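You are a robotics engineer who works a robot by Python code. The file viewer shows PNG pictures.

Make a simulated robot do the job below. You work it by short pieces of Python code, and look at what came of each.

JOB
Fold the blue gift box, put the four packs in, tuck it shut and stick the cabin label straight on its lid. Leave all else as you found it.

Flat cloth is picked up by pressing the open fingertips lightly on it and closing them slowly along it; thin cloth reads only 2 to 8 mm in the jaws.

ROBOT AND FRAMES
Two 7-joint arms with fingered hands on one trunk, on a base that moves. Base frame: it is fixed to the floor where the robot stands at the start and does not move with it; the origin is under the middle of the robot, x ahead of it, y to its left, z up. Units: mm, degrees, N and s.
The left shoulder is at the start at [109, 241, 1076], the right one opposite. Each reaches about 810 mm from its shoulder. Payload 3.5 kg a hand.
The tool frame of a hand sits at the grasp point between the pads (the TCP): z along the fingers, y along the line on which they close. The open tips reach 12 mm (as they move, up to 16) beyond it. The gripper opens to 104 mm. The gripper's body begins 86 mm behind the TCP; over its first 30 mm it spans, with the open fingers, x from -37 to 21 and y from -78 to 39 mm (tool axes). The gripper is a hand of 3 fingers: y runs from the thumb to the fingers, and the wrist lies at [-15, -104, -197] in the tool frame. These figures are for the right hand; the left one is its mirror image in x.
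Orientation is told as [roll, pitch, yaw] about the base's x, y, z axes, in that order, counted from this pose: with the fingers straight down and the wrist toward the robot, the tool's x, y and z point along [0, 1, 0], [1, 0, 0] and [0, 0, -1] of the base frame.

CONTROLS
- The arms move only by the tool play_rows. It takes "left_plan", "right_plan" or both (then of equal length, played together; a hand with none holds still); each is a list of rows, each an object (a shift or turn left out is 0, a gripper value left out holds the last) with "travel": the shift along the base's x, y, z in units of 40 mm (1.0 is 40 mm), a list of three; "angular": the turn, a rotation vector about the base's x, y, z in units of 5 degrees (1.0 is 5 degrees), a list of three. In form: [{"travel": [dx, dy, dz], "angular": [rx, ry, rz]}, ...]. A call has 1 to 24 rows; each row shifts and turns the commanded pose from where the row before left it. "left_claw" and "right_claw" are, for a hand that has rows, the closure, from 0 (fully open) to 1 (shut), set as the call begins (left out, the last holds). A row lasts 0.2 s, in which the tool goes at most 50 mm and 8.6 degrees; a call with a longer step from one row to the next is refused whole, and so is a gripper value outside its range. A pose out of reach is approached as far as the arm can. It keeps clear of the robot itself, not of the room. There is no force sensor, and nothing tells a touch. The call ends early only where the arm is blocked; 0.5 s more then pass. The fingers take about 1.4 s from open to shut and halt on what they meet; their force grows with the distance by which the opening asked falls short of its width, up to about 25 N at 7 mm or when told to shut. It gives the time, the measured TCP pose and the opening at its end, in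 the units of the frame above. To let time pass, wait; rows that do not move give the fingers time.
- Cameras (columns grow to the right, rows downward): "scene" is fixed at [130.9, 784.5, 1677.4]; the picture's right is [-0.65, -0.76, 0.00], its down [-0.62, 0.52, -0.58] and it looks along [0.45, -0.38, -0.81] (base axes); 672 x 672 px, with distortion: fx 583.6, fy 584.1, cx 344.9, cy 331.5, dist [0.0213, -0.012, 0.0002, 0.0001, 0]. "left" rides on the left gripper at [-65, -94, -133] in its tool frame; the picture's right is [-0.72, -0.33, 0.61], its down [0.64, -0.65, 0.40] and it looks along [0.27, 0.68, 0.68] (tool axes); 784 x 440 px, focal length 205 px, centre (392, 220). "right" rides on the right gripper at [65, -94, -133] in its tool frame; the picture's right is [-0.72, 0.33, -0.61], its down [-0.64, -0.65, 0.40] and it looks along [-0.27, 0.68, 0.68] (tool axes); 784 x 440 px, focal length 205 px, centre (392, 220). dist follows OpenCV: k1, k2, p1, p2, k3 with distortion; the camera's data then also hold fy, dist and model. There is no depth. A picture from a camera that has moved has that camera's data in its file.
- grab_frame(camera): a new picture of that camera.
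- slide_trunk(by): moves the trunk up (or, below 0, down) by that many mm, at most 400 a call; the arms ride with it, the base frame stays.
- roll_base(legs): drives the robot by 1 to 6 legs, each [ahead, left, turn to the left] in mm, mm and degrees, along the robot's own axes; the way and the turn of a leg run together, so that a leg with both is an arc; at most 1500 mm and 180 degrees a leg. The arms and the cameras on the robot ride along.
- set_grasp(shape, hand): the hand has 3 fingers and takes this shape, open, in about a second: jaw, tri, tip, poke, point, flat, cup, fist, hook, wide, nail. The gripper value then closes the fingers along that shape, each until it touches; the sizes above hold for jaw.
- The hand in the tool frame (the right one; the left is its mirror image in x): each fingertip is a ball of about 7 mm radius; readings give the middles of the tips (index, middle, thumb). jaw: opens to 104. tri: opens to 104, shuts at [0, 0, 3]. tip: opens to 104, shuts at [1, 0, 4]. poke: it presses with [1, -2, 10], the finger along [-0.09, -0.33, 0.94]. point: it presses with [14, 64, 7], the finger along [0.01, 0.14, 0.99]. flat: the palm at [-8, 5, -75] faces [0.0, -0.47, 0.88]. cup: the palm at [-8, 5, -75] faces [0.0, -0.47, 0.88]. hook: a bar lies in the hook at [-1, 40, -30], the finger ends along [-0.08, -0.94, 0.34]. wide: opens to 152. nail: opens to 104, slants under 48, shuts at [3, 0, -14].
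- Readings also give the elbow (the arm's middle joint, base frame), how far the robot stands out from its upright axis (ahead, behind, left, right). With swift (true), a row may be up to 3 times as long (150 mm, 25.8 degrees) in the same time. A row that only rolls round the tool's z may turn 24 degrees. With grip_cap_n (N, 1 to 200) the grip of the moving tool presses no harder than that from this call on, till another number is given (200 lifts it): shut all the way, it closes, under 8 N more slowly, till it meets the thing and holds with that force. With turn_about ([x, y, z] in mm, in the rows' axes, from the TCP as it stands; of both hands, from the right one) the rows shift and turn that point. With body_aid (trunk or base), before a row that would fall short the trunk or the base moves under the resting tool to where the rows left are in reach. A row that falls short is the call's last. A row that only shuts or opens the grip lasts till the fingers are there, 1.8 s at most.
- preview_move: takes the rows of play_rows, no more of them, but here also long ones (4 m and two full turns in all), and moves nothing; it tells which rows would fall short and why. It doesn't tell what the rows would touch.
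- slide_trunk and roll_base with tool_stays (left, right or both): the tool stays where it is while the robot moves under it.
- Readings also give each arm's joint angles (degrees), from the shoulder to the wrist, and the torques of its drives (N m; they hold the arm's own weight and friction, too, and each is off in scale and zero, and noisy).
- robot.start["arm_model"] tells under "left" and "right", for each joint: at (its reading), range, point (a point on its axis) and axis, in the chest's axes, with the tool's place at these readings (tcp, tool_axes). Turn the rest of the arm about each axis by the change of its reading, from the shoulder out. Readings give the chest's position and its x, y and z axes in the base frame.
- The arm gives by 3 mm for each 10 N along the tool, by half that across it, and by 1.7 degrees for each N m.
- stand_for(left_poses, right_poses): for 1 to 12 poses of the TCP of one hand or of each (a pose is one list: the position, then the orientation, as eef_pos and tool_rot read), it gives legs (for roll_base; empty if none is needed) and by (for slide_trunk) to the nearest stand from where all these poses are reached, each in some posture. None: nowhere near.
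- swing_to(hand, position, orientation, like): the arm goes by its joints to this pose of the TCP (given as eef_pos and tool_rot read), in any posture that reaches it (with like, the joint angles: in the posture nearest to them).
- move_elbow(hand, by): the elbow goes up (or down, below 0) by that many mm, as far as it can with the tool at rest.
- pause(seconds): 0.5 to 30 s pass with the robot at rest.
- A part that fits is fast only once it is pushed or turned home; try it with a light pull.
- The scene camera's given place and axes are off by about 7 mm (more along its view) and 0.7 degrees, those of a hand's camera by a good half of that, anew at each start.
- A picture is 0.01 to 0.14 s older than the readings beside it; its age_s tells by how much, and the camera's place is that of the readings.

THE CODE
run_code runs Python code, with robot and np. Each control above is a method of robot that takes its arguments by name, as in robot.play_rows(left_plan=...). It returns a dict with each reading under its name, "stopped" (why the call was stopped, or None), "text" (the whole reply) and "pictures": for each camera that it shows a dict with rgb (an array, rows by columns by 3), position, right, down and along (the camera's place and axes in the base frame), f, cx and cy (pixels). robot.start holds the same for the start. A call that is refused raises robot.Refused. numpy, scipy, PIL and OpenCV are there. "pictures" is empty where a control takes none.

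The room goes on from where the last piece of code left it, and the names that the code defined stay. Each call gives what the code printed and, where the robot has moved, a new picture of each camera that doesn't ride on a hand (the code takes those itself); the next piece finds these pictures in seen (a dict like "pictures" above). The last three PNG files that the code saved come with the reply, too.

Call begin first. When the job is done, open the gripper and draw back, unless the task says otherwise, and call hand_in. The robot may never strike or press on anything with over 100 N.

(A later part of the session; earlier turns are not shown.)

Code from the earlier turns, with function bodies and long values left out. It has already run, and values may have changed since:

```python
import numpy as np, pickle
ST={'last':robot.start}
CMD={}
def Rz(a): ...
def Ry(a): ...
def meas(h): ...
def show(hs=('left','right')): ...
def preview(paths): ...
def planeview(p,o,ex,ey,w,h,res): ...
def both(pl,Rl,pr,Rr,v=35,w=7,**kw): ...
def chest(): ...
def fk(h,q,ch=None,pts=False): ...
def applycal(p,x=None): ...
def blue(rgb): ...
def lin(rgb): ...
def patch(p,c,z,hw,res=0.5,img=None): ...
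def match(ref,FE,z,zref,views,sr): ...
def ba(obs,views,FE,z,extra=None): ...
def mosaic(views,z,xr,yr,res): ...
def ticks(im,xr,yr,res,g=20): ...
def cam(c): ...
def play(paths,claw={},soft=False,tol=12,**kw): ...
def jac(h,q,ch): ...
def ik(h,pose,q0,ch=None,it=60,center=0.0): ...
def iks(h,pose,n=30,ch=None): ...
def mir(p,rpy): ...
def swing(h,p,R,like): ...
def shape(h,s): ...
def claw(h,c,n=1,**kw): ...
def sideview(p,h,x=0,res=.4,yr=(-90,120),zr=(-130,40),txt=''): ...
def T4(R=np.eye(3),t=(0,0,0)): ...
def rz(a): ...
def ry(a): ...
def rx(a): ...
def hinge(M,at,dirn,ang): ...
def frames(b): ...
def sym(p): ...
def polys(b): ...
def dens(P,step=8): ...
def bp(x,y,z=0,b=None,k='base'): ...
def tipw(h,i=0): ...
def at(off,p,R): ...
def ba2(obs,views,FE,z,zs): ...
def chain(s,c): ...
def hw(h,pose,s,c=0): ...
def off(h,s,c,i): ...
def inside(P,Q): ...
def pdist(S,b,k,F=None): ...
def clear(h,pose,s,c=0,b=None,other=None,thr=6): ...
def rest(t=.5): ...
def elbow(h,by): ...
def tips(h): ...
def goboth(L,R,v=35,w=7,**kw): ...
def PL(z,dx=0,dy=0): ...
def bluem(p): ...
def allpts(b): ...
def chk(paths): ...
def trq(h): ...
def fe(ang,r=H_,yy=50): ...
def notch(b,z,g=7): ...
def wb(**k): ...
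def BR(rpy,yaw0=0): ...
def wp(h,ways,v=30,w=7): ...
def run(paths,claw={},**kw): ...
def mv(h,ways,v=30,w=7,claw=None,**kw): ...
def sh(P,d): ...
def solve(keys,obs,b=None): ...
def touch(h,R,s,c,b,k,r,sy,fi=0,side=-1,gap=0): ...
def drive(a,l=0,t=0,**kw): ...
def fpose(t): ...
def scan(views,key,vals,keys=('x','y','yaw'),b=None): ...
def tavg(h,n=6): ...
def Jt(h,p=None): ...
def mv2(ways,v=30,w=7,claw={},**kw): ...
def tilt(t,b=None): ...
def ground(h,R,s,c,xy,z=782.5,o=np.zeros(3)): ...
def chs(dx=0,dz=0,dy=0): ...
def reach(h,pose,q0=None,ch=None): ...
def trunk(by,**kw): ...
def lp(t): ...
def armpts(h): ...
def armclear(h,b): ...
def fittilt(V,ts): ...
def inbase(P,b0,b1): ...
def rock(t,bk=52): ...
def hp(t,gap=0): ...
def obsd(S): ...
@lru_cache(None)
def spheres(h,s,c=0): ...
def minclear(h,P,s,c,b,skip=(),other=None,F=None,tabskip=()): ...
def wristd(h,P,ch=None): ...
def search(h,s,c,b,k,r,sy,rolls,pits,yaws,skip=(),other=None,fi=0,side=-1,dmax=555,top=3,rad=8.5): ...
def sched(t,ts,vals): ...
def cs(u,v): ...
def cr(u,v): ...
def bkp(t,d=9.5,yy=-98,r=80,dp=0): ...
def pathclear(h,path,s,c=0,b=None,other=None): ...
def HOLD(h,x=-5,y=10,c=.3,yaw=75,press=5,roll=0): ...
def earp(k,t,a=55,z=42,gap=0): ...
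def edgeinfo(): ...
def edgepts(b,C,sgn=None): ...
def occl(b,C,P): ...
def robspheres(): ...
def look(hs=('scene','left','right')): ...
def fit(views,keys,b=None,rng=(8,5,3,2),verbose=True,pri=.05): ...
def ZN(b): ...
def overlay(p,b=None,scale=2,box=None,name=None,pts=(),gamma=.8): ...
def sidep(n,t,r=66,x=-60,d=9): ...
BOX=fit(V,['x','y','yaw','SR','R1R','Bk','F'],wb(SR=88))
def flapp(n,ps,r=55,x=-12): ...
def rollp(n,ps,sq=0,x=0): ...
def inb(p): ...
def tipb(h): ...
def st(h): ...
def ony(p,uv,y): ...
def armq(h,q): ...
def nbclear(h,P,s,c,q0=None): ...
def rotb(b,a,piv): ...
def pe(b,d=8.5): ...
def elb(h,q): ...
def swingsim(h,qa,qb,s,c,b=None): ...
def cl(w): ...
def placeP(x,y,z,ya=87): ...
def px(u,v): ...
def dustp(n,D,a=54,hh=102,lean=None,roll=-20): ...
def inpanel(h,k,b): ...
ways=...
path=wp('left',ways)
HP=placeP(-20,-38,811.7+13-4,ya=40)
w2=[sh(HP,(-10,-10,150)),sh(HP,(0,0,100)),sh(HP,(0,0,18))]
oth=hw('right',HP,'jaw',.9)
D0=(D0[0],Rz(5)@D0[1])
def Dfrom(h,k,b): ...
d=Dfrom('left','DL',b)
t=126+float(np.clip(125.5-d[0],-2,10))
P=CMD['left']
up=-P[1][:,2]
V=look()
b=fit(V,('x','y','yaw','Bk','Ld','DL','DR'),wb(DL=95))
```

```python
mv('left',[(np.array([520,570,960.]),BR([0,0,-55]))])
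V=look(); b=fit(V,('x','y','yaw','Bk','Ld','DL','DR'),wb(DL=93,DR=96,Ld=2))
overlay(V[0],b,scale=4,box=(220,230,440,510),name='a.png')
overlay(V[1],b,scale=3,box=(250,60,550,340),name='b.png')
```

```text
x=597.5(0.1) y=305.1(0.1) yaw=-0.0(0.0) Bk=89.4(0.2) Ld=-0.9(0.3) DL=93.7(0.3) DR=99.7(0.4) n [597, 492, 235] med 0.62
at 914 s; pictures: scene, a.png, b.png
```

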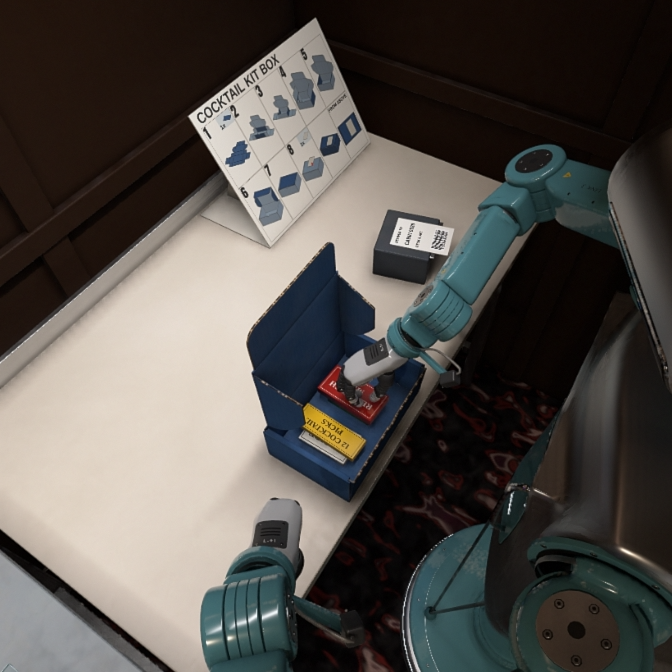

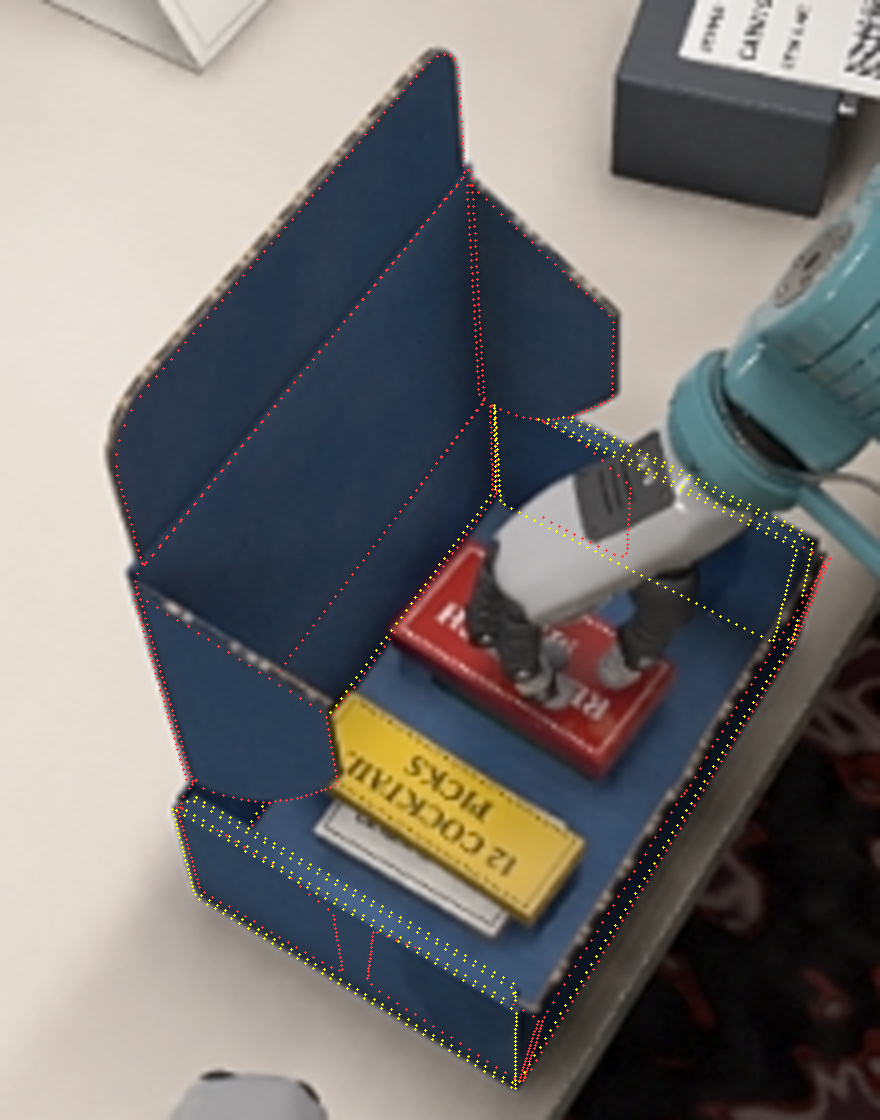

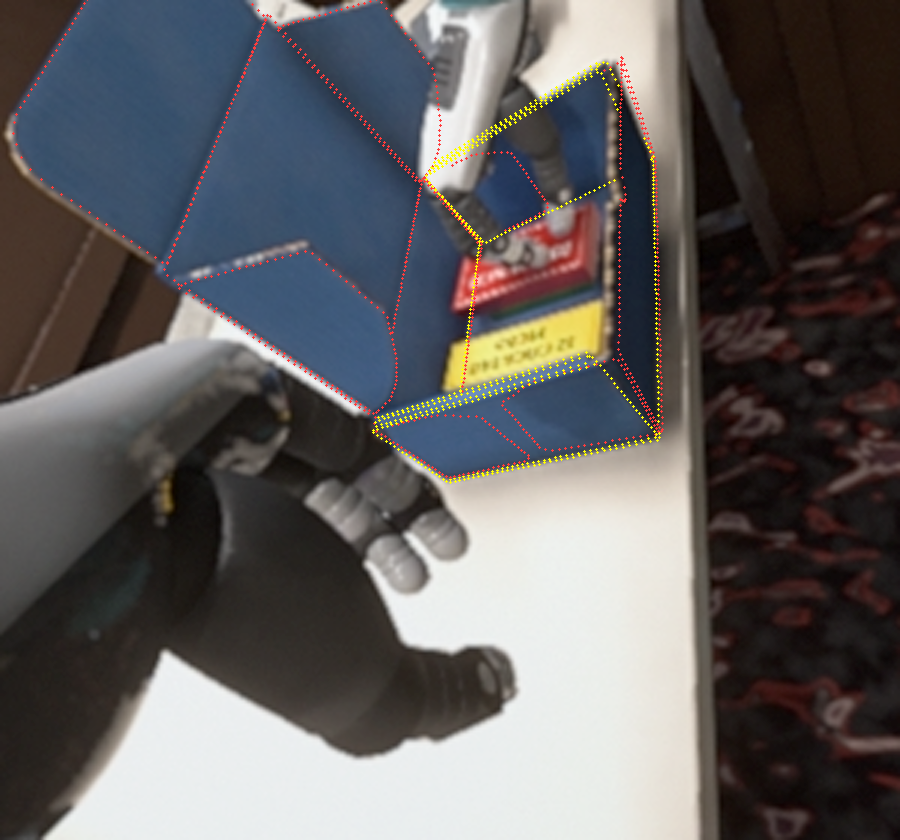

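```python
BOX.update(x=597.5,y=305,yaw=-.2,Bk=88,Ld=.7,DL=94,DR=97,F=86)
def tuckp(T,r=56,y=45,lean=None,rho=28):
    lean=np.interp(T,[0,10,40,75,105],[0,5,7,4,2]) if lean is None else lean
    b=wb(Tk=T,Ld=BOX['Ld']+lean); phi=b['Bk']+b['Ld']-90+T
    pit=-np.interp(phi,[0,30,110],[3,27,82])
    R=BR([0,pit,0])@Ry(rho)
    return at(np.array([0,0,3.5]),bp(r,y,0,b,'Tk'),R),b
oth=hw('right',meas('right'),'jaw',.9)
for rho in (28,-28):
  q=ST['last']['left_joint angles']
  for T in (0,30,60,85,108):
    P,bb=tuckp(T,rho=rho); q,e,m,_=ik('left',P,q,None,center=1)
    print(rho,T,np.round(P[0]),np.round(P[0]+P[1]@[15,-104,-197]),q.round().astype(int),round(e),round(m),clear('left',P,'jaw',.97,bb,other=oth,thr=20),'| R:',clear('right',meas('right'),'jaw',.9,bb,thr=25))
```

```text
28 0 [ 682.  348. 1072.] [ 569.  269. 1247.] [ 124    2 -105   94   73  -97   78] 0 18 Tk:thumbtip/-3.5 | R: 
28 30 [ 631.  348. 1061.] [ 449.  270. 1164.] [ 131   -7 -116  117   63 -108  117] 0 7 Tk:thumbtip/-3.9 hand:cam/wrist/-2.1 | R: DR:wrist/16.8
28 60 [ 615.  348. 1039.] [ 409.  270. 1074.] [ 131  -23 -129  118   64 -115  145] 12 0 Tk:thumbtip/-4.5 hand:cam/wrist/-32.5 | R: DR:wrist/18.8
28 85 [ 614.  348. 1017.] [406. 270. 995.] [ 121  -23 -142  111   67 -115  163] 104 0 Tk:thumbtip/-5.0 hand:cam/cam/-20.5 | R: DR:wrist/22.5
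28 108 [620. 348. 995.] [425. 270. 920.] [ 101  -23 -147   99   57 -115  167] 173 0 F:cam/19.9 Tk:thumbtip/-5.6 hand:wrist/cam/-26.1 | R: DR:wrist/24.9
-28 0 [ 682.  351. 1072.] [ 570.  457. 1233.] [ 91  38 -71 118  56 -73  89] 0 26 Tk:thumbtip/-3.6 | R: 
-28 30 [ 631.  352. 1061.] [ 457.  458. 1152.] [ 58  35 -57 143   9 -82  81] 0 1 Tk:thumbtip/-3.9 | R: DR:wrist/16.8
-28 60 [ 615.  352. 1039.] [ 420.  458. 1065.] [ 21  27 -46 144 -25 -56  62] 0 0 Tk:thumbtip/-4.3 | R: DR:wrist/18.8
-28 85 [ 614.  352. 1017.] [419. 458. 989.] [  3  22 -38 134 -56 -25  74] 0 10 Tk:thumbtip/-4.7 | R: DR:wrist/22.5
-28 108 [620. 352. 995.] [439. 458. 918.] [ -7   5 -23 119 -10  17  14] 0 25 Tk:thumb2/-5.7 | R: DR:wrist/24.9
at 914 s; pictures: none, as the robot has not moved
```

```python
c0,R0=chest()
for dx,dz in ((-60,0),(-100,0),(-100,-60),(-140,0)):
  for rho in (-28,-40):
    ch=(c0+[dx,0,dz],R0); q=[80,38,-60,110,56,-73,80]; out=[]
    for T in (0,15,30,45,60,72,85,96,108):
        P,bb=tuckp(T,rho=rho); q,e,m,_=ik('left',P,q,ch,center=1); out.append((round(q[3]),round(q[5]),round(e)))
    print(dx,dz,rho,out,clear('left',P,'jaw',.97,bb,other=oth,thr=20))
```

```text
-60 0 -28 [(103, -69, 0), (122, -72, 0), (131, -73, 0), (134, -65, 0), (133, -51, 0), (130, -38, 0), (124, -21, 0), (118, 1, 0), (109, 16, 0)] Tk:thumb2/-5.7
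-60 0 -40 [(105, -61, 0), (122, -61, 0), (129, -57, 0), (131, -47, 0), (130, -34, 0), (126, -21, 0), (120, -6, 0), (114, 7, 0), (105, 21, 0)] Tk:middletip/-5.9
-100 0 -28 [(92, -66, 0), (112, -67, 0), (122, -67, 0), (126, -60, 0), (125, -47, 0), (122, -35, 0), (117, -19, 0), (110, 1, 0), (102, 16, 0)] Tk:thumb2/-5.7
-100 0 -40 [(94, -59, 0), (112, -56, 0), (120, -52, 0), (123, -43, 0), (121, -30, 0), (118, -19, 0), (112, -4, 0), (106, 8, 0), (97, 22, 0)] Tk:middletip/-5.9
-100 -60 -28 [(89, -69, 0), (111, -69, 0), (122, -70, 0), (128, -68, 0), (129, -58, 0), (128, -46, 0), (124, -32, 0), (119, -17, 0), (111, 5, 0)] Tk:thumb2/-5.7
-100 -60 -40 [(92, -62, 0), (111, -59, 0), (121, -57, 0), (126, -51, 0), (126, -41, 0), (124, -30, 0), (120, -16, 0), (114, -3, 0), (107, 11, 0)] Tk:middletip/-5.9
-140 0 -28 [(79, -64, 0), (102, -63, 0), (112, -61, 0), (117, -54, 0), (117, -43, 0), (114, -31, 0), (108, -15, 0), (102, 3, 0), (93, 18, 0)] Tk:thumb2/-5.7
-140 0 -40 [(82, -57, 0), (102, -52, 0), (110, -47, 0), (113, -38, 0), (112, -27, 0), (109, -15, 0), (103, -2, 0), (97, 11, 0), (88, 25, 0)] Tk:middletip/-5.9
at 914 s; pictures: none, as the robot has not moved
```

```python
H0=CMD['right']
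mv('right',[sh(H0,(0,0,30))],v=15)
drive(-100,0,0,tool_stays='both'); trunk(-60,tool_stays='both'); show()
mv('right',[sh(H0,(0,0,14)),H0],v=7); show(['right'])
def tuckp(T,r=56,y=45,lean=None,rho=-28):
    lean=np.interp(T,[0,10,40,75,105],[0,5,7,4,2]) if lean is None else lean
    b=wb(Tk=T,Ld=BOX['Ld']+lean); phi=b['Bk']+b['Ld']-90+T
    pit=-np.interp(phi,[0,30,110],[3,26,78])
    R=BR([0,pit,0])@Ry(rho)
    return at(np.array([0,0,3.5]),bp(r,y,0,b,'Tk'),R),b
T0=tuckp(0)[0]; up=-T0[1][:,2]
ways=[(np.array([580,520,1090.]),BR([0,0,-30])),sh(T0,up*60+[-20,30,10]),sh(T0,up*55)]
path=wp('left',ways); print(pathclear('left',path,'jaw',.72,other=oth),chk({'left':wp('left',ways+[T0]+[tuckp(t)[0] for t in range(10,111,10)])}))
```

```text
base (array([ 67.6, 311.6]), 0.09999999999999787) 
chest [ 141.5  312.9 1127.8] 
left pos [518.  569.4 960.6] rpy [  0.2  -0.2 -55.3] err [0. 0. 0.] [0. 0. 0.] open 30.1 q [ 91  76 -71 122  99 -62 -11] elb [ 254.  837. 1115.]
right pos [579.8 266.  849.9] rpy [ 0.1  0.1 39.6] err [0. 0. 0.] [0. 0. 0.] open 10.3 q [ 90  35 -91 111  53 -59  46] elb [ 422.  -78. 1069.]
right pos [578.7 269.3 823.6] rpy [-0.  -0.1 39.7] err [1.3 1.7 4.4] [ 0.1 -0.1  0.1] open 10.5 q [ 86  34 -92 110  49 -57  46] elb [ 417.  -70. 1055.]
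(21.6, 'Tk:middletip', 13) ok
at 920 s; pictures: scene
```

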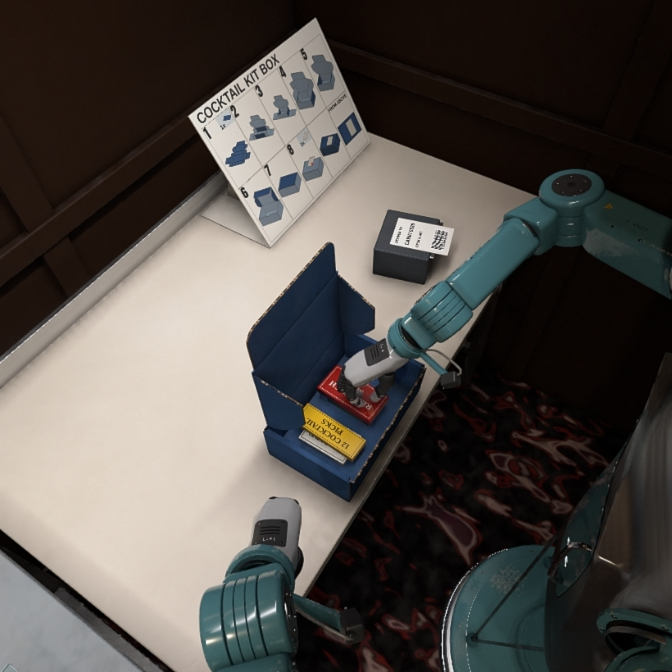

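```python
mv('left',ways,claw=.7)
V=look(); b=fit(V,('x','y','yaw','Bk','Ld','Tk'),BOX)
overlay(V[1],b,scale=1.5,name='b.png')
BOX.update({k:b[k] for k in ('x','y','yaw')}); BOX['Ld']=b['Bk']+b['Ld']-BOX['Bk']
T0=tuckp(0)[0]
mv('left',[T0],v=12); print(inpanel('left','Tk',b))
V=look()
overlay(V[0],b,scale=3,box=(200,200,460,540),name='a.png')
overlay(V[1],b,scale=1.5,name='c.png'); show()
```

```text
x=596.0(0.1) y=305.9(0.1) yaw=-0.4(0.1) Bk=89.0(0.5) Ld=-2.0(0.9) Tk=3.7(0.7) n [291, 200, 284] med 0.8
[array([ 59.7,  39.3, -25.9]), array([ 52.3,  53.7, -27.7]), array([56.4, 45.5, 20.3])]
left pos [ 685.7  351.3 1072.3] rpy [-27.8  -3.   -0. ] err [-1.  -0.7  0.8] [ 0.2 -0.   0.4] open 32.0 q [106  30 -74  94  68 -68  74] elb [ 434.  685. 1146.]
right pos [578.9 269.6 823.4] rpy [ 0.1 -0.1 39.6] err [1.5 1.9 4.2] [ 0.1 -0.   0. ] open 11.2 q [ 87  34 -91 111  49 -58  46] elb [ 420.  -71. 1049.]
at 925 s; pictures: scene, b.png, a.png, c.png
```

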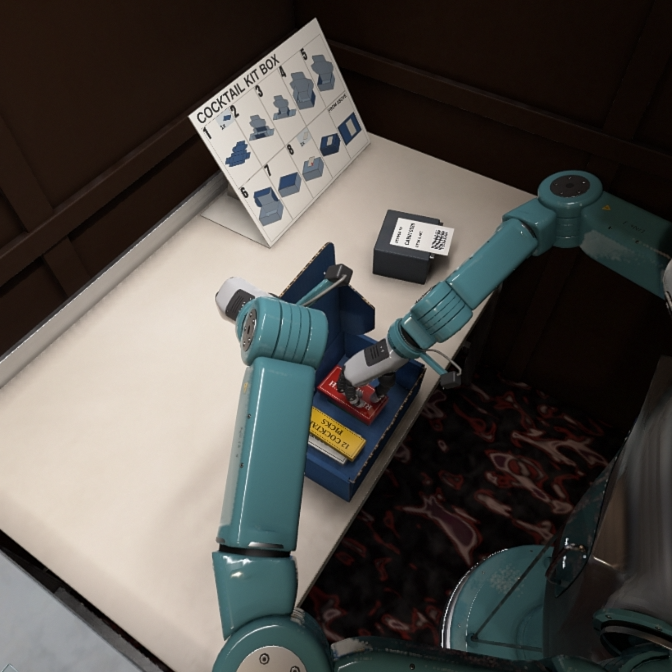

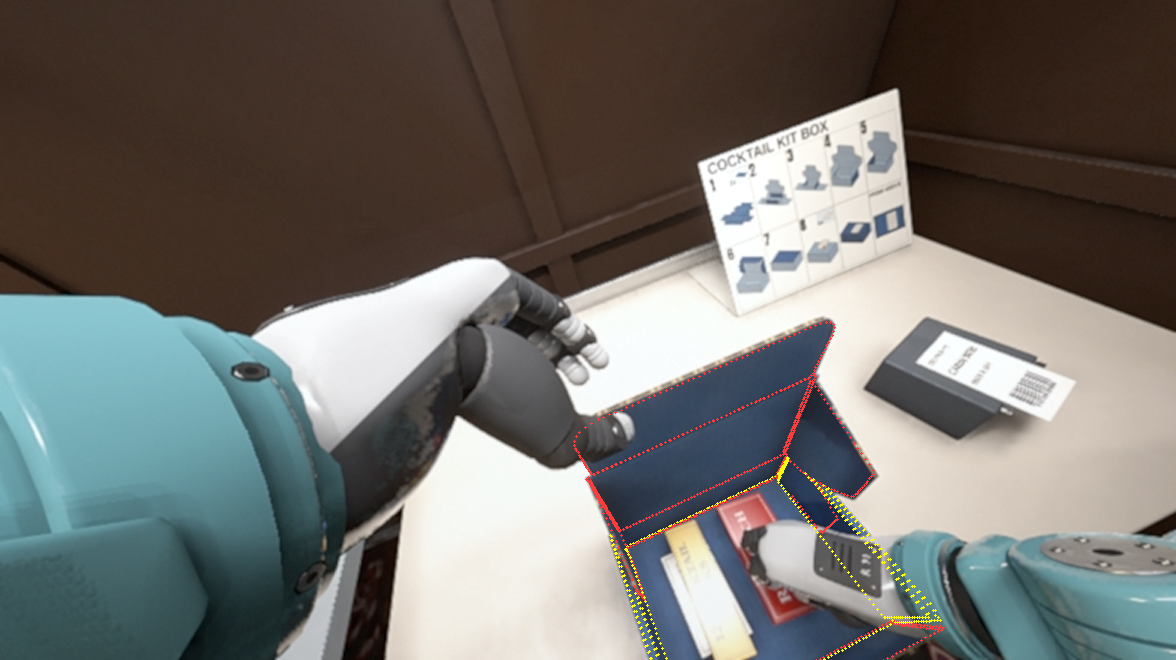

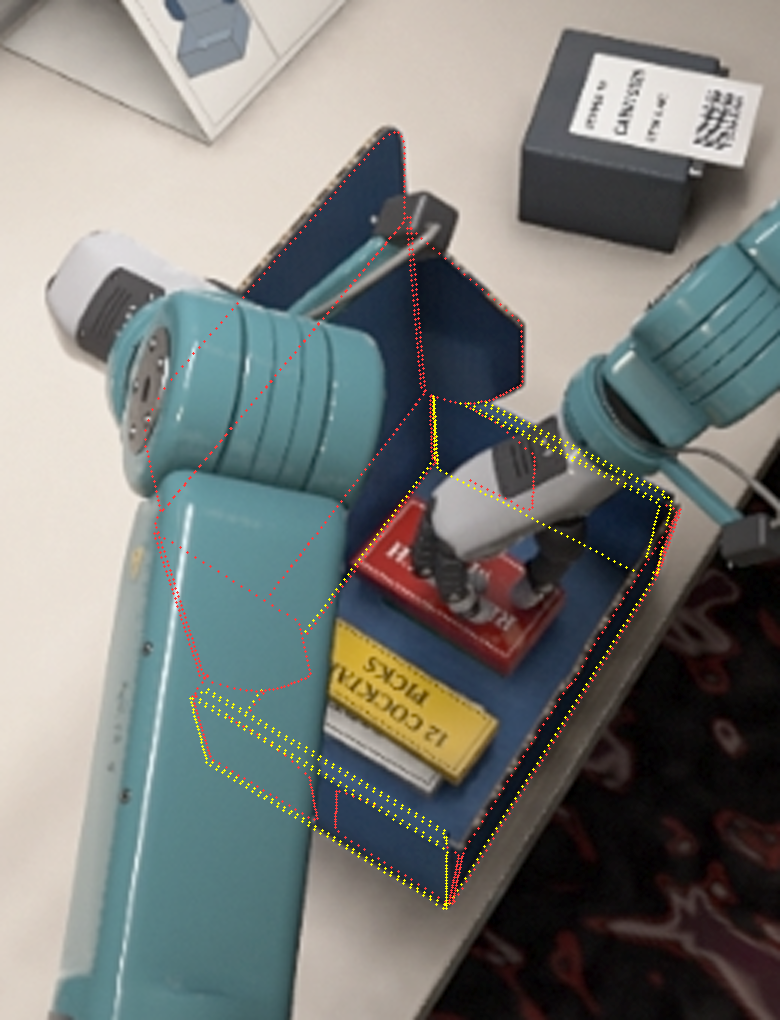

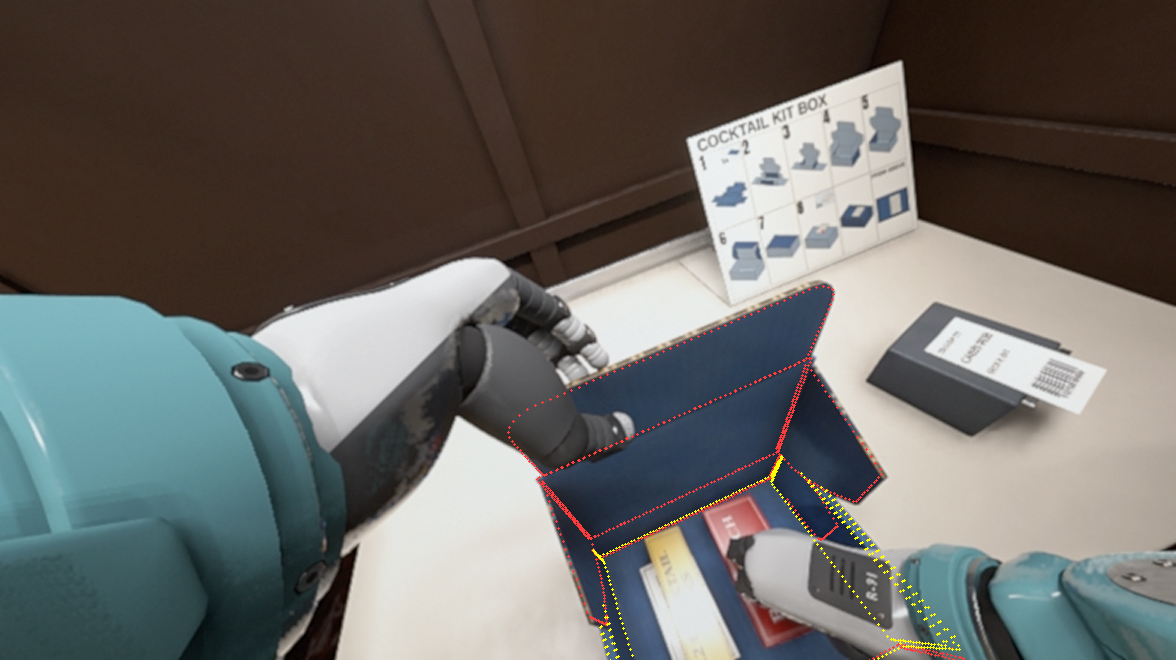

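```python
BOX.update(x=597,y=305.3,Ld=.3)
claw('left',1,grip_cap_n=14); rest(.5)
print(inpanel('left','Tk',BOX))
mv('left',[tuckp(t)[0] for t in np.arange(4,53,4)],v=9,w=4)
show()
V=look(); b=fit(V,('x','y','yaw','Bk','Ld','Tk'),wb(Tk=48,Ld=7))
print(inpanel('left','Tk',b))
overlay(V[0],b,scale=3,box=(200,200,460,540),name='a.png')
overlay(V[1],b,scale=1.5,name='c.png')
```

```text
[array([61. , 36.5, -2.5]), array([50.6, 53.9, -3.6]), array([55.9, 45.3,  9.7])]
left pos [ 613.2  350.4 1055.1] rpy [-28.8 -44.3   0. ] err [-4.3 -1.4  9.5] [-0.6 -1.2 -0.2] open 0.0 q [ 88  42 -80 134   2 -68 100] elb [ 394.  738. 1068.]
right pos [578.6 269.2 823.5] rpy [ 0.  -0.1 39.6] err [1.1 1.5 4.3] [ 0.1 -0.1  0. ] open 11.0 q [ 87  34 -91 110  49 -57  46] elb [ 422.  -73. 1052.]
x=598.0(0.1) y=303.8(0.1) yaw=-0.7(0.1) Bk=88.3(0.2) Ld=14.0(0.4) Tk=24.9(0.4) n [464, 67, 217] med 0.6
[array([55.6, 39.1, -5.7]), array([48.2, 55.5, -6.5]), array([54.3, 44.5,  7.1])]
at 931 s; pictures: scene, a.png, c.png
```

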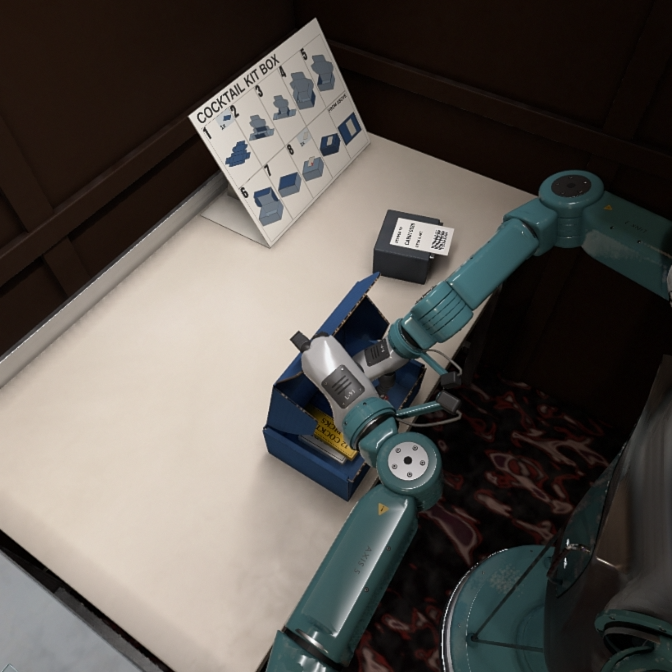

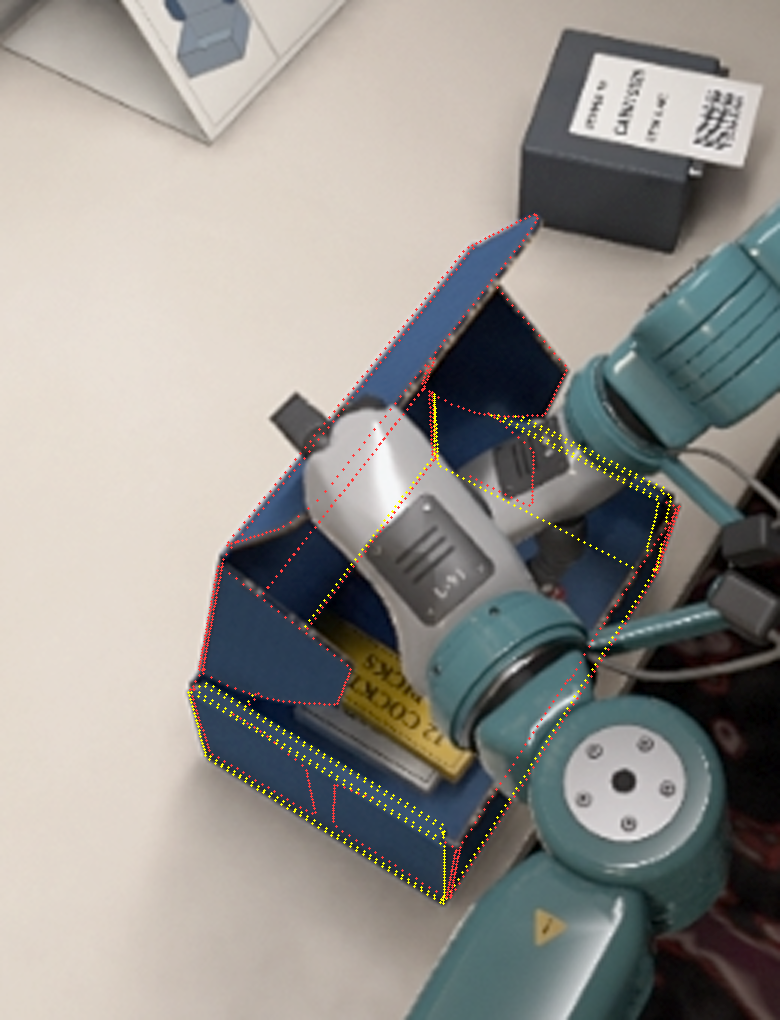

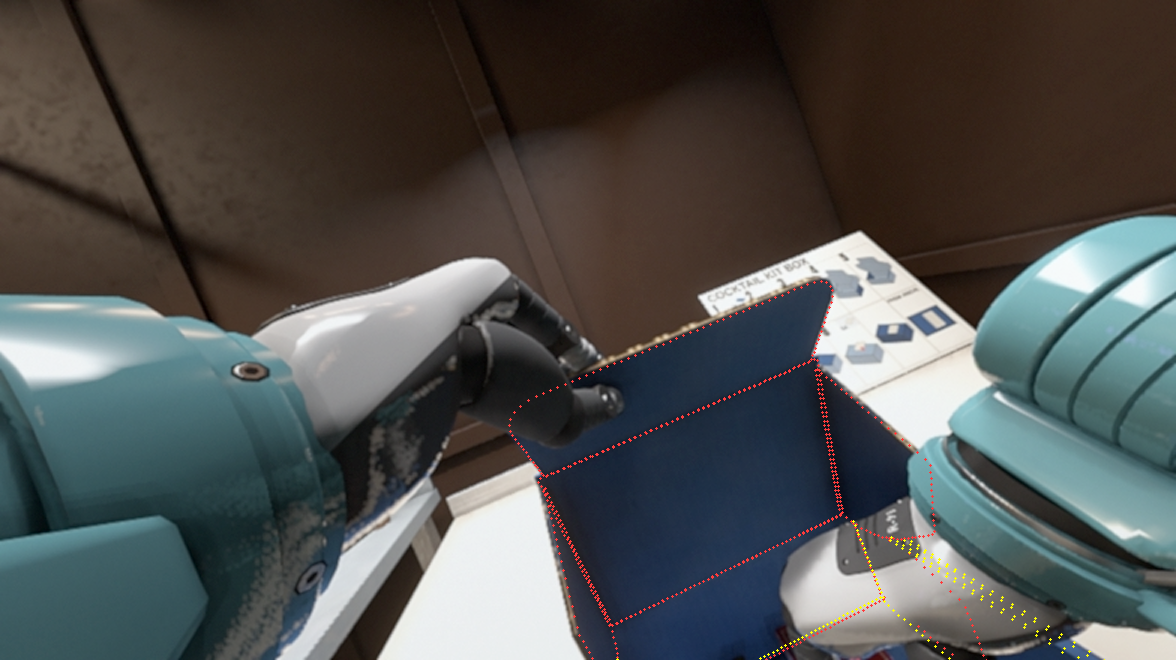

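```python
print(V[1]['position'],V[2]['position'])
print(clear('left',meas('left'),'jaw',.97,b,other=hw('right',meas('right'),'jaw',.9),thr=15))
print(clear('right',meas('right'),'jaw',.9,b,thr=15))
SL_,NL=hw('left',meas('left'),'jaw',.97); SA=armq('right',ST['last']['right_joint angles']); print((np.linalg.norm(SL_[:,None,:3]-SA[None,:,:3],axis=-1)-SL_[:,None,3]-SA[None,:,3]).min())
print(ST['last']['left_joint torques'],tips('left'))
def wrench(h,tau=None):
    q=ST['last'][h+'_joint angles']; p,R,J,P=jac(h,q,chest()); return J
J=wrench('left'); print(np.round(J[:3]/1000,3))
overlay(V[2],b,scale=1.5,name='c.png')
```

```text
[ 439.9  360.4 1098.4] [462.  258.1 963.7]
Tk:thumbtip/-5.5
DR:wrist/3.7
124.38510275430363
[2.67, 0.73, -0.66, -0.53, 1.79, -0.59, -0.38] [[-6.2  4.   4.9]
 [11.8  4.   3.6]
 [-1.5 -8.8  2. ]]
[[ 0.1  0.2  0.1 -0.4 -0.1 -0.1 -0. ]
 [ 0.   0.5  0.  -0.2 -0.  -0.2 -0. ]
 [ 0.5 -0.   0.5  0.1 -0.2  0.   0. ]]
at 931 s; pictures: c.png
```

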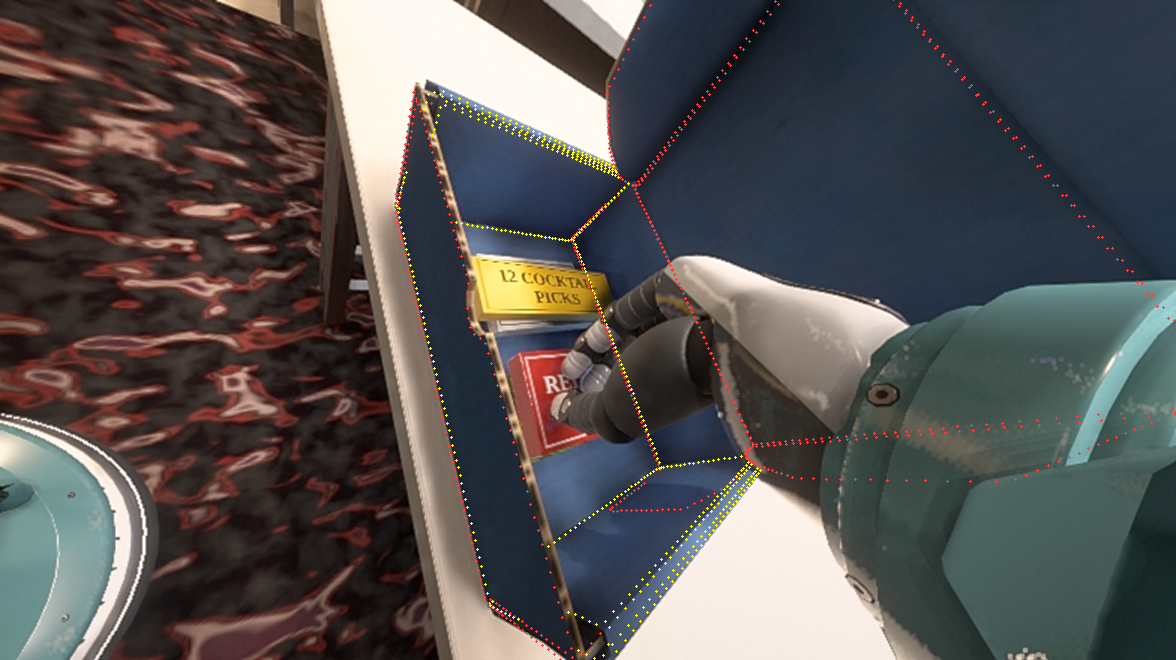

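```python
for t in (55,58,61,64,68):
    play({'left':wp('left',[tuckp(t,lean=7)[0]],v=5,w=3)},tol=16)
    M=meas('left'); e=M[0]-CMD['left'][0]; print(t,e,trq('left'))
    if np.linalg.norm(e)>13.5: break
V=look(); b=fit(V,('x','y','yaw','Bk','Ld','Tk'),wb(Tk=55,Ld=10))
print(inpanel('left','Tk',b))
overlay(V[0],b,scale=3,box=(200,200,460,540),name='a.png')
overlay(V[1],b,scale=1.5,name='c.png')
```

```text
55 [-3.6  0.9  6.1] [ 4.1 -0.   1.3  0.6]
58 [-2.4 -1.   4.2] [ 5.  -0.3  1.6  1. ]
61 [-4.1  0.6  6.1] [ 4.8 -0.8  2.   1.3]
64 [-4.9  0.2  4.5] [5.2 0.7 2.2 1.5]
68 [-3.1 -2.8  5.7] [4.9 0.6 2.3 0.9]
x=597.5(0.1) y=304.0(0.1) yaw=-0.8(0.0) Bk=88.2(0.3) Ld=11.2(0.5) Tk=59.2(0.3) n [522, 88, 217] med 0.57
[array([52. , 40.3, -6.5]), array([44.4, 53.8, -6.7]), array([54.7, 43.9,  4.9])]
at 935 s; pictures: scene, a.png, c.png
```

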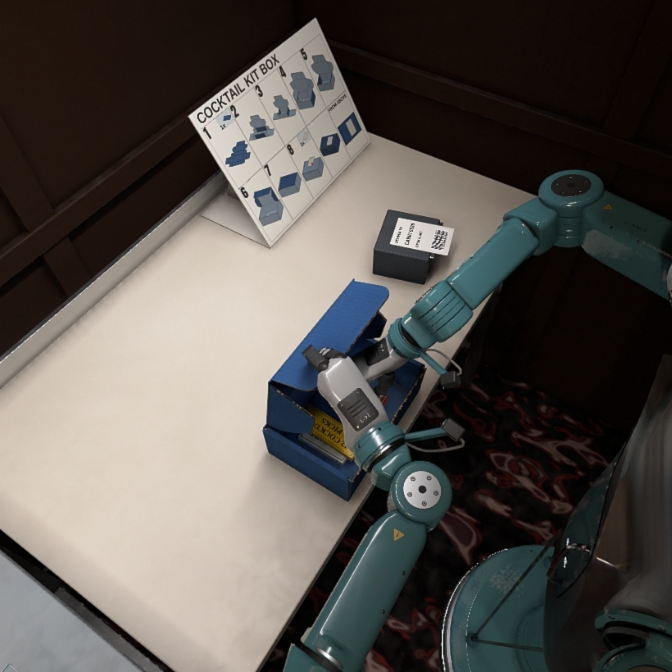

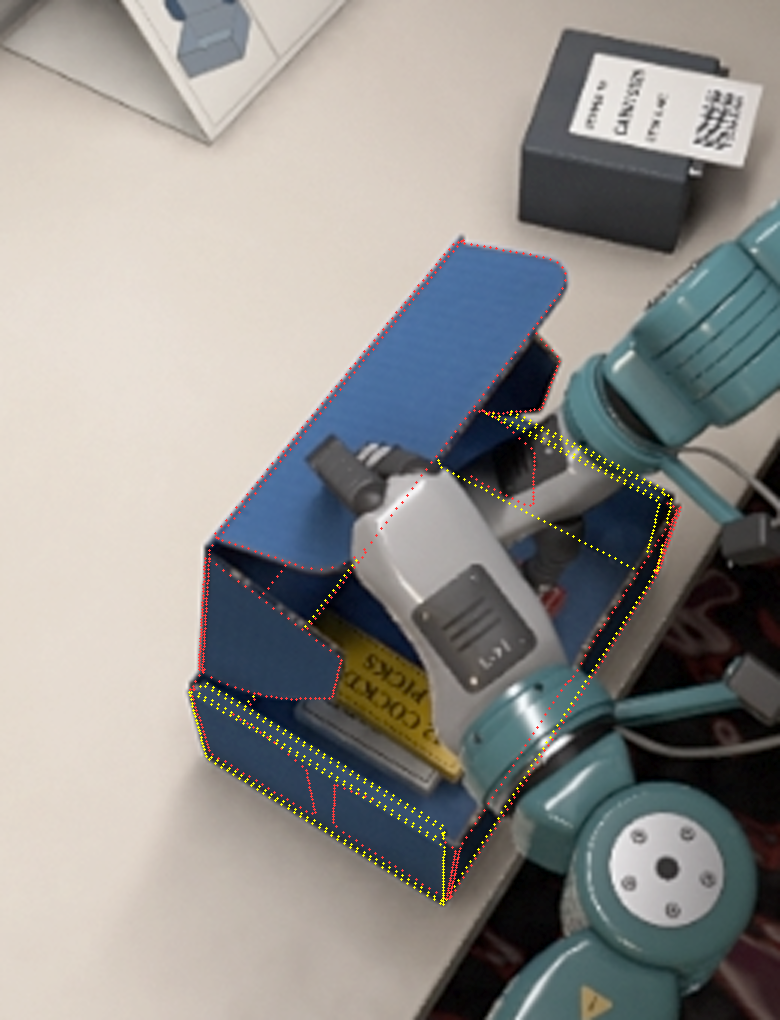

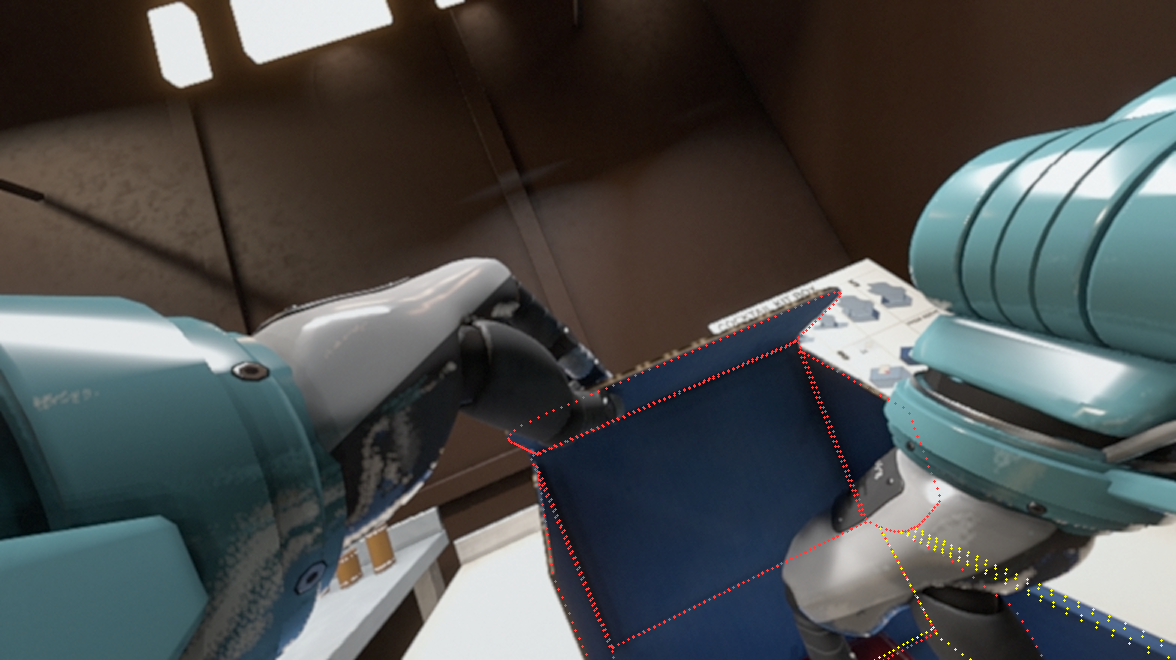

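```python
for ts in ((73,78,83),(88,93,98),(102,106)):
    play({'left':wp('left',[tuckp(t,r=54,lean=np.interp(t,[68,106],[6,2]))[0] for t in ts],v=7,w=4)},tol=14)
    M=meas('left'); e=M[0]-CMD['left'][0]; print(ts,e,trq('left'))
show()
V=look(); b=fit(V,('x','y','yaw','Bk','Ld','Tk'),wb(Tk=98,Ld=4))
print(inpanel('left','Tk',b))
overlay(V[0],b,scale=3,box=(200,200,460,540),name='a.png')
overlay(V[1],b,scale=1.5,name='c.png')
```

```text
(73, 78, 83) [-2.6 -2.1  5.9] [3.4 1.3 1.1 0.9]
(88, 93, 98) [-4.2 -1.5  8. ] [ 2.   2.1 -0.3  0.7]
(102, 106) [-3.9 -0.2  9.9] [ 1.   2.8 -0.9 -0.2]
left pos [ 617.8  351.5 1008.2] rpy [-29.8 -77.5   1.3] err [-3.9 -0.2  9.9] [-0.4 -1.9 -0.1] open 0.0 q [ 68  40 -90 120 -66 -63 119] elb [369. 725. 983.]
right pos [577.5 270.3 825.2] rpy [-0.1 -0.4 39.7] err [0.  2.7 6. ] [ 0.2 -0.4  0.1] open 10.9 q [ 87  34 -91 110  49 -57  46] elb [ 419.  -69. 1052.]
x=597.2(0.1) y=304.7(0.1) yaw=-0.9(0.1) Bk=89.5(0.3) Ld=1.2(0.4) Tk=97.5(0.2) n [524, 94, 271] med 0.66
[array([52.9, 42. , -5.3]), array([43.7, 54.2, -7.3]), array([56.2, 47.1,  6.1])]
at 938 s; pictures: scene, a.png, c.png
```

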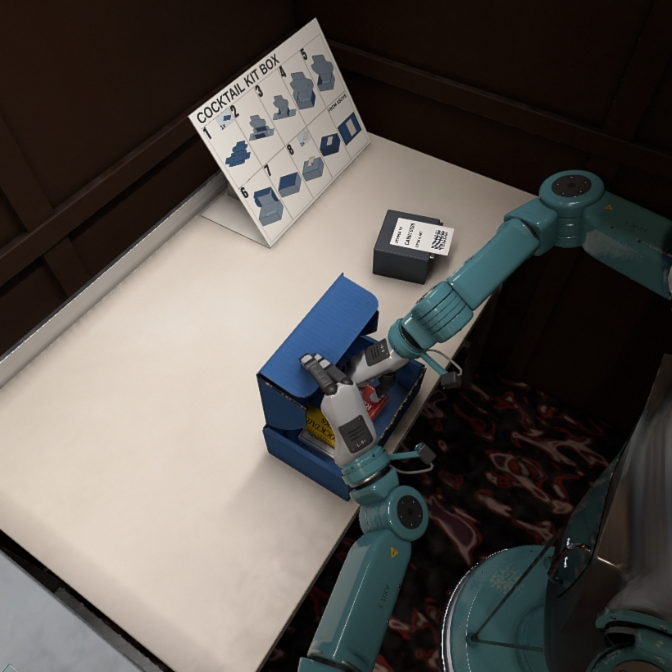

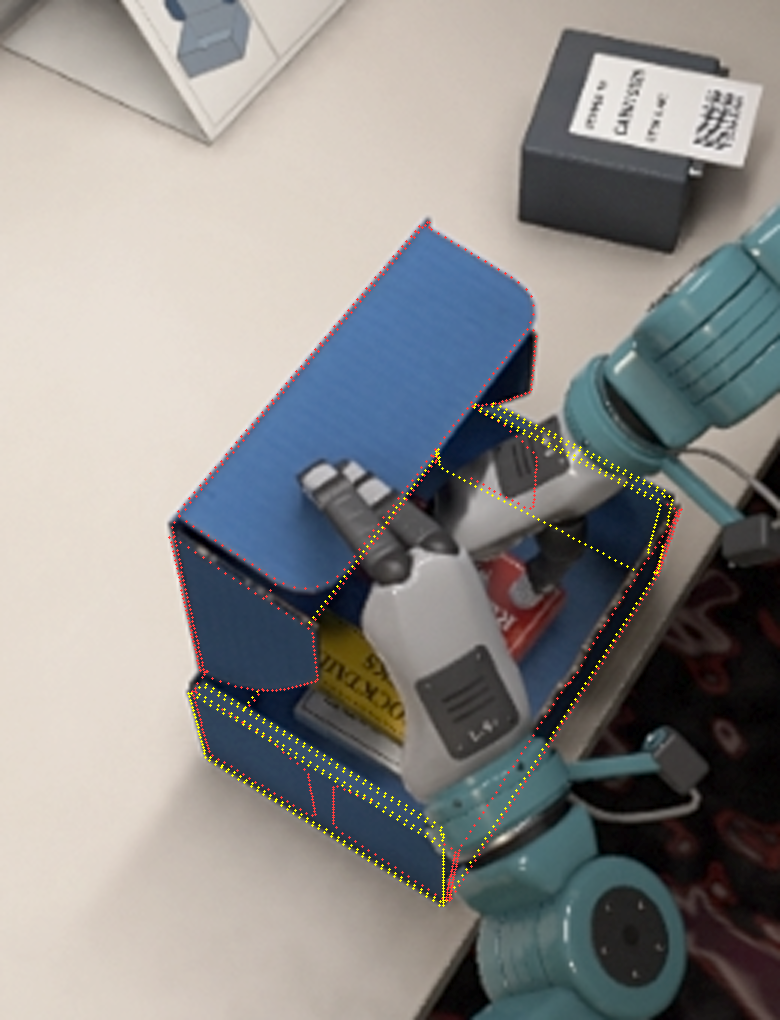

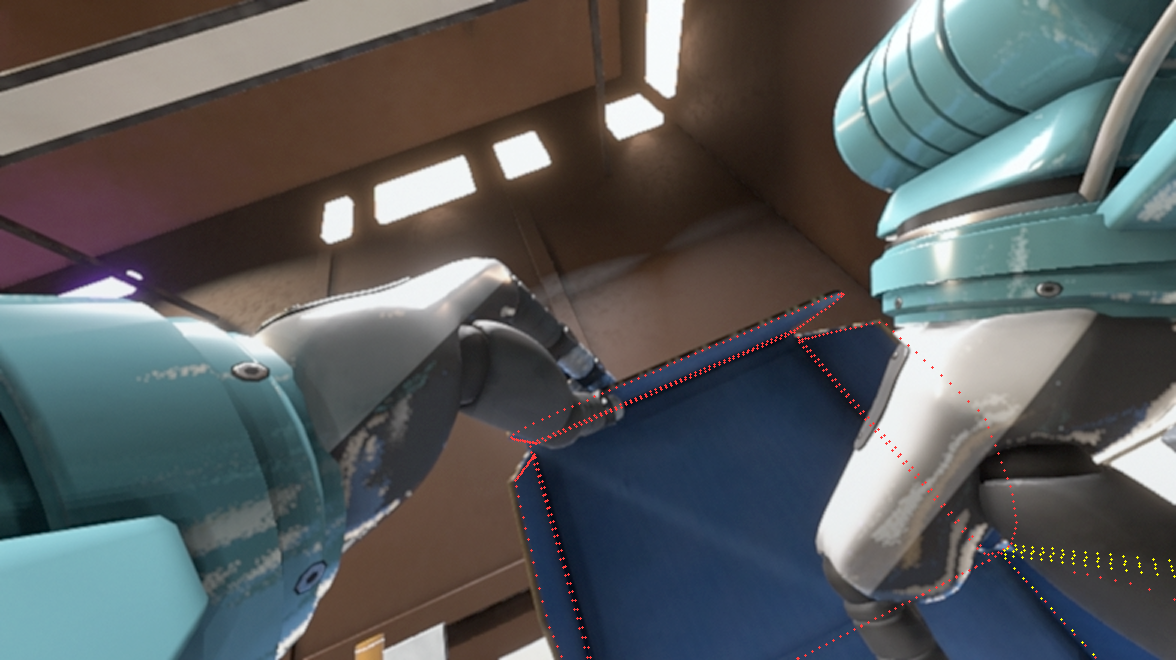

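```python
play({'left':wp('left',[tuckp(t,r=54,lean=1)[0] for t in (98,88,78,70)],v=8,w=5)},tol=14)
M=meas('left'); print(M[0]-CMD['left'][0],trq('left'))
claw('left',.72,grip_cap_n=200); rest(.5)
M=meas('left'); print(M[0]-CMD['left'][0],trq('left'))
P=CMD['left']; up=-P[1][:,2]
mv('left',[sh(P,up*50),sh(P,up*50+[0,120,0])],v=20)
rest(1)
V=look(); b=fit(V,('x','y','yaw','Bk','Ld','Tk','DL','DR'),wb(Tk=66,Ld=2))
overlay(V[0],b,scale=3,box=(200,200,460,540),name='a.png')
overlay(V[1],b,scale=1.5,name='c.png'); show()
```

```text
[-1.9 -2.   2.3] [ 8.  -0.2  4.8  2.5]
[-1.7 -1.5 -0.7] [9.5 0.2 6.9 3. ]
x=597.6(0.1) y=303.4(0.1) yaw=-1.0(0.0) Bk=87.0(0.2) Ld=3.9(0.3) Tk=63.8(0.2) DL=94.2(0.2) DR=98.8(0.2) n [574, 226, 239] med 0.63
left pos [ 591.5  496.  1061.9] rpy [-27.9 -51.7  -0.4] err [-0.3  0.5  0.8] [ 0.1 -0.2  0. ] open 29.0 q [ 81  77 -77 142 -13 -42 111] elb [ 249.  838. 1094.]
right pos [578.  270.2 824.7] rpy [ 0.  -0.2 39.8] err [0.6 2.5 5.5] [ 0.1 -0.2  0.2] open 9.7 q [ 87  34 -91 110  49 -57  46] elb [ 420.  -74. 1052.]
at 946 s; pictures: scene, a.png, c.png
```

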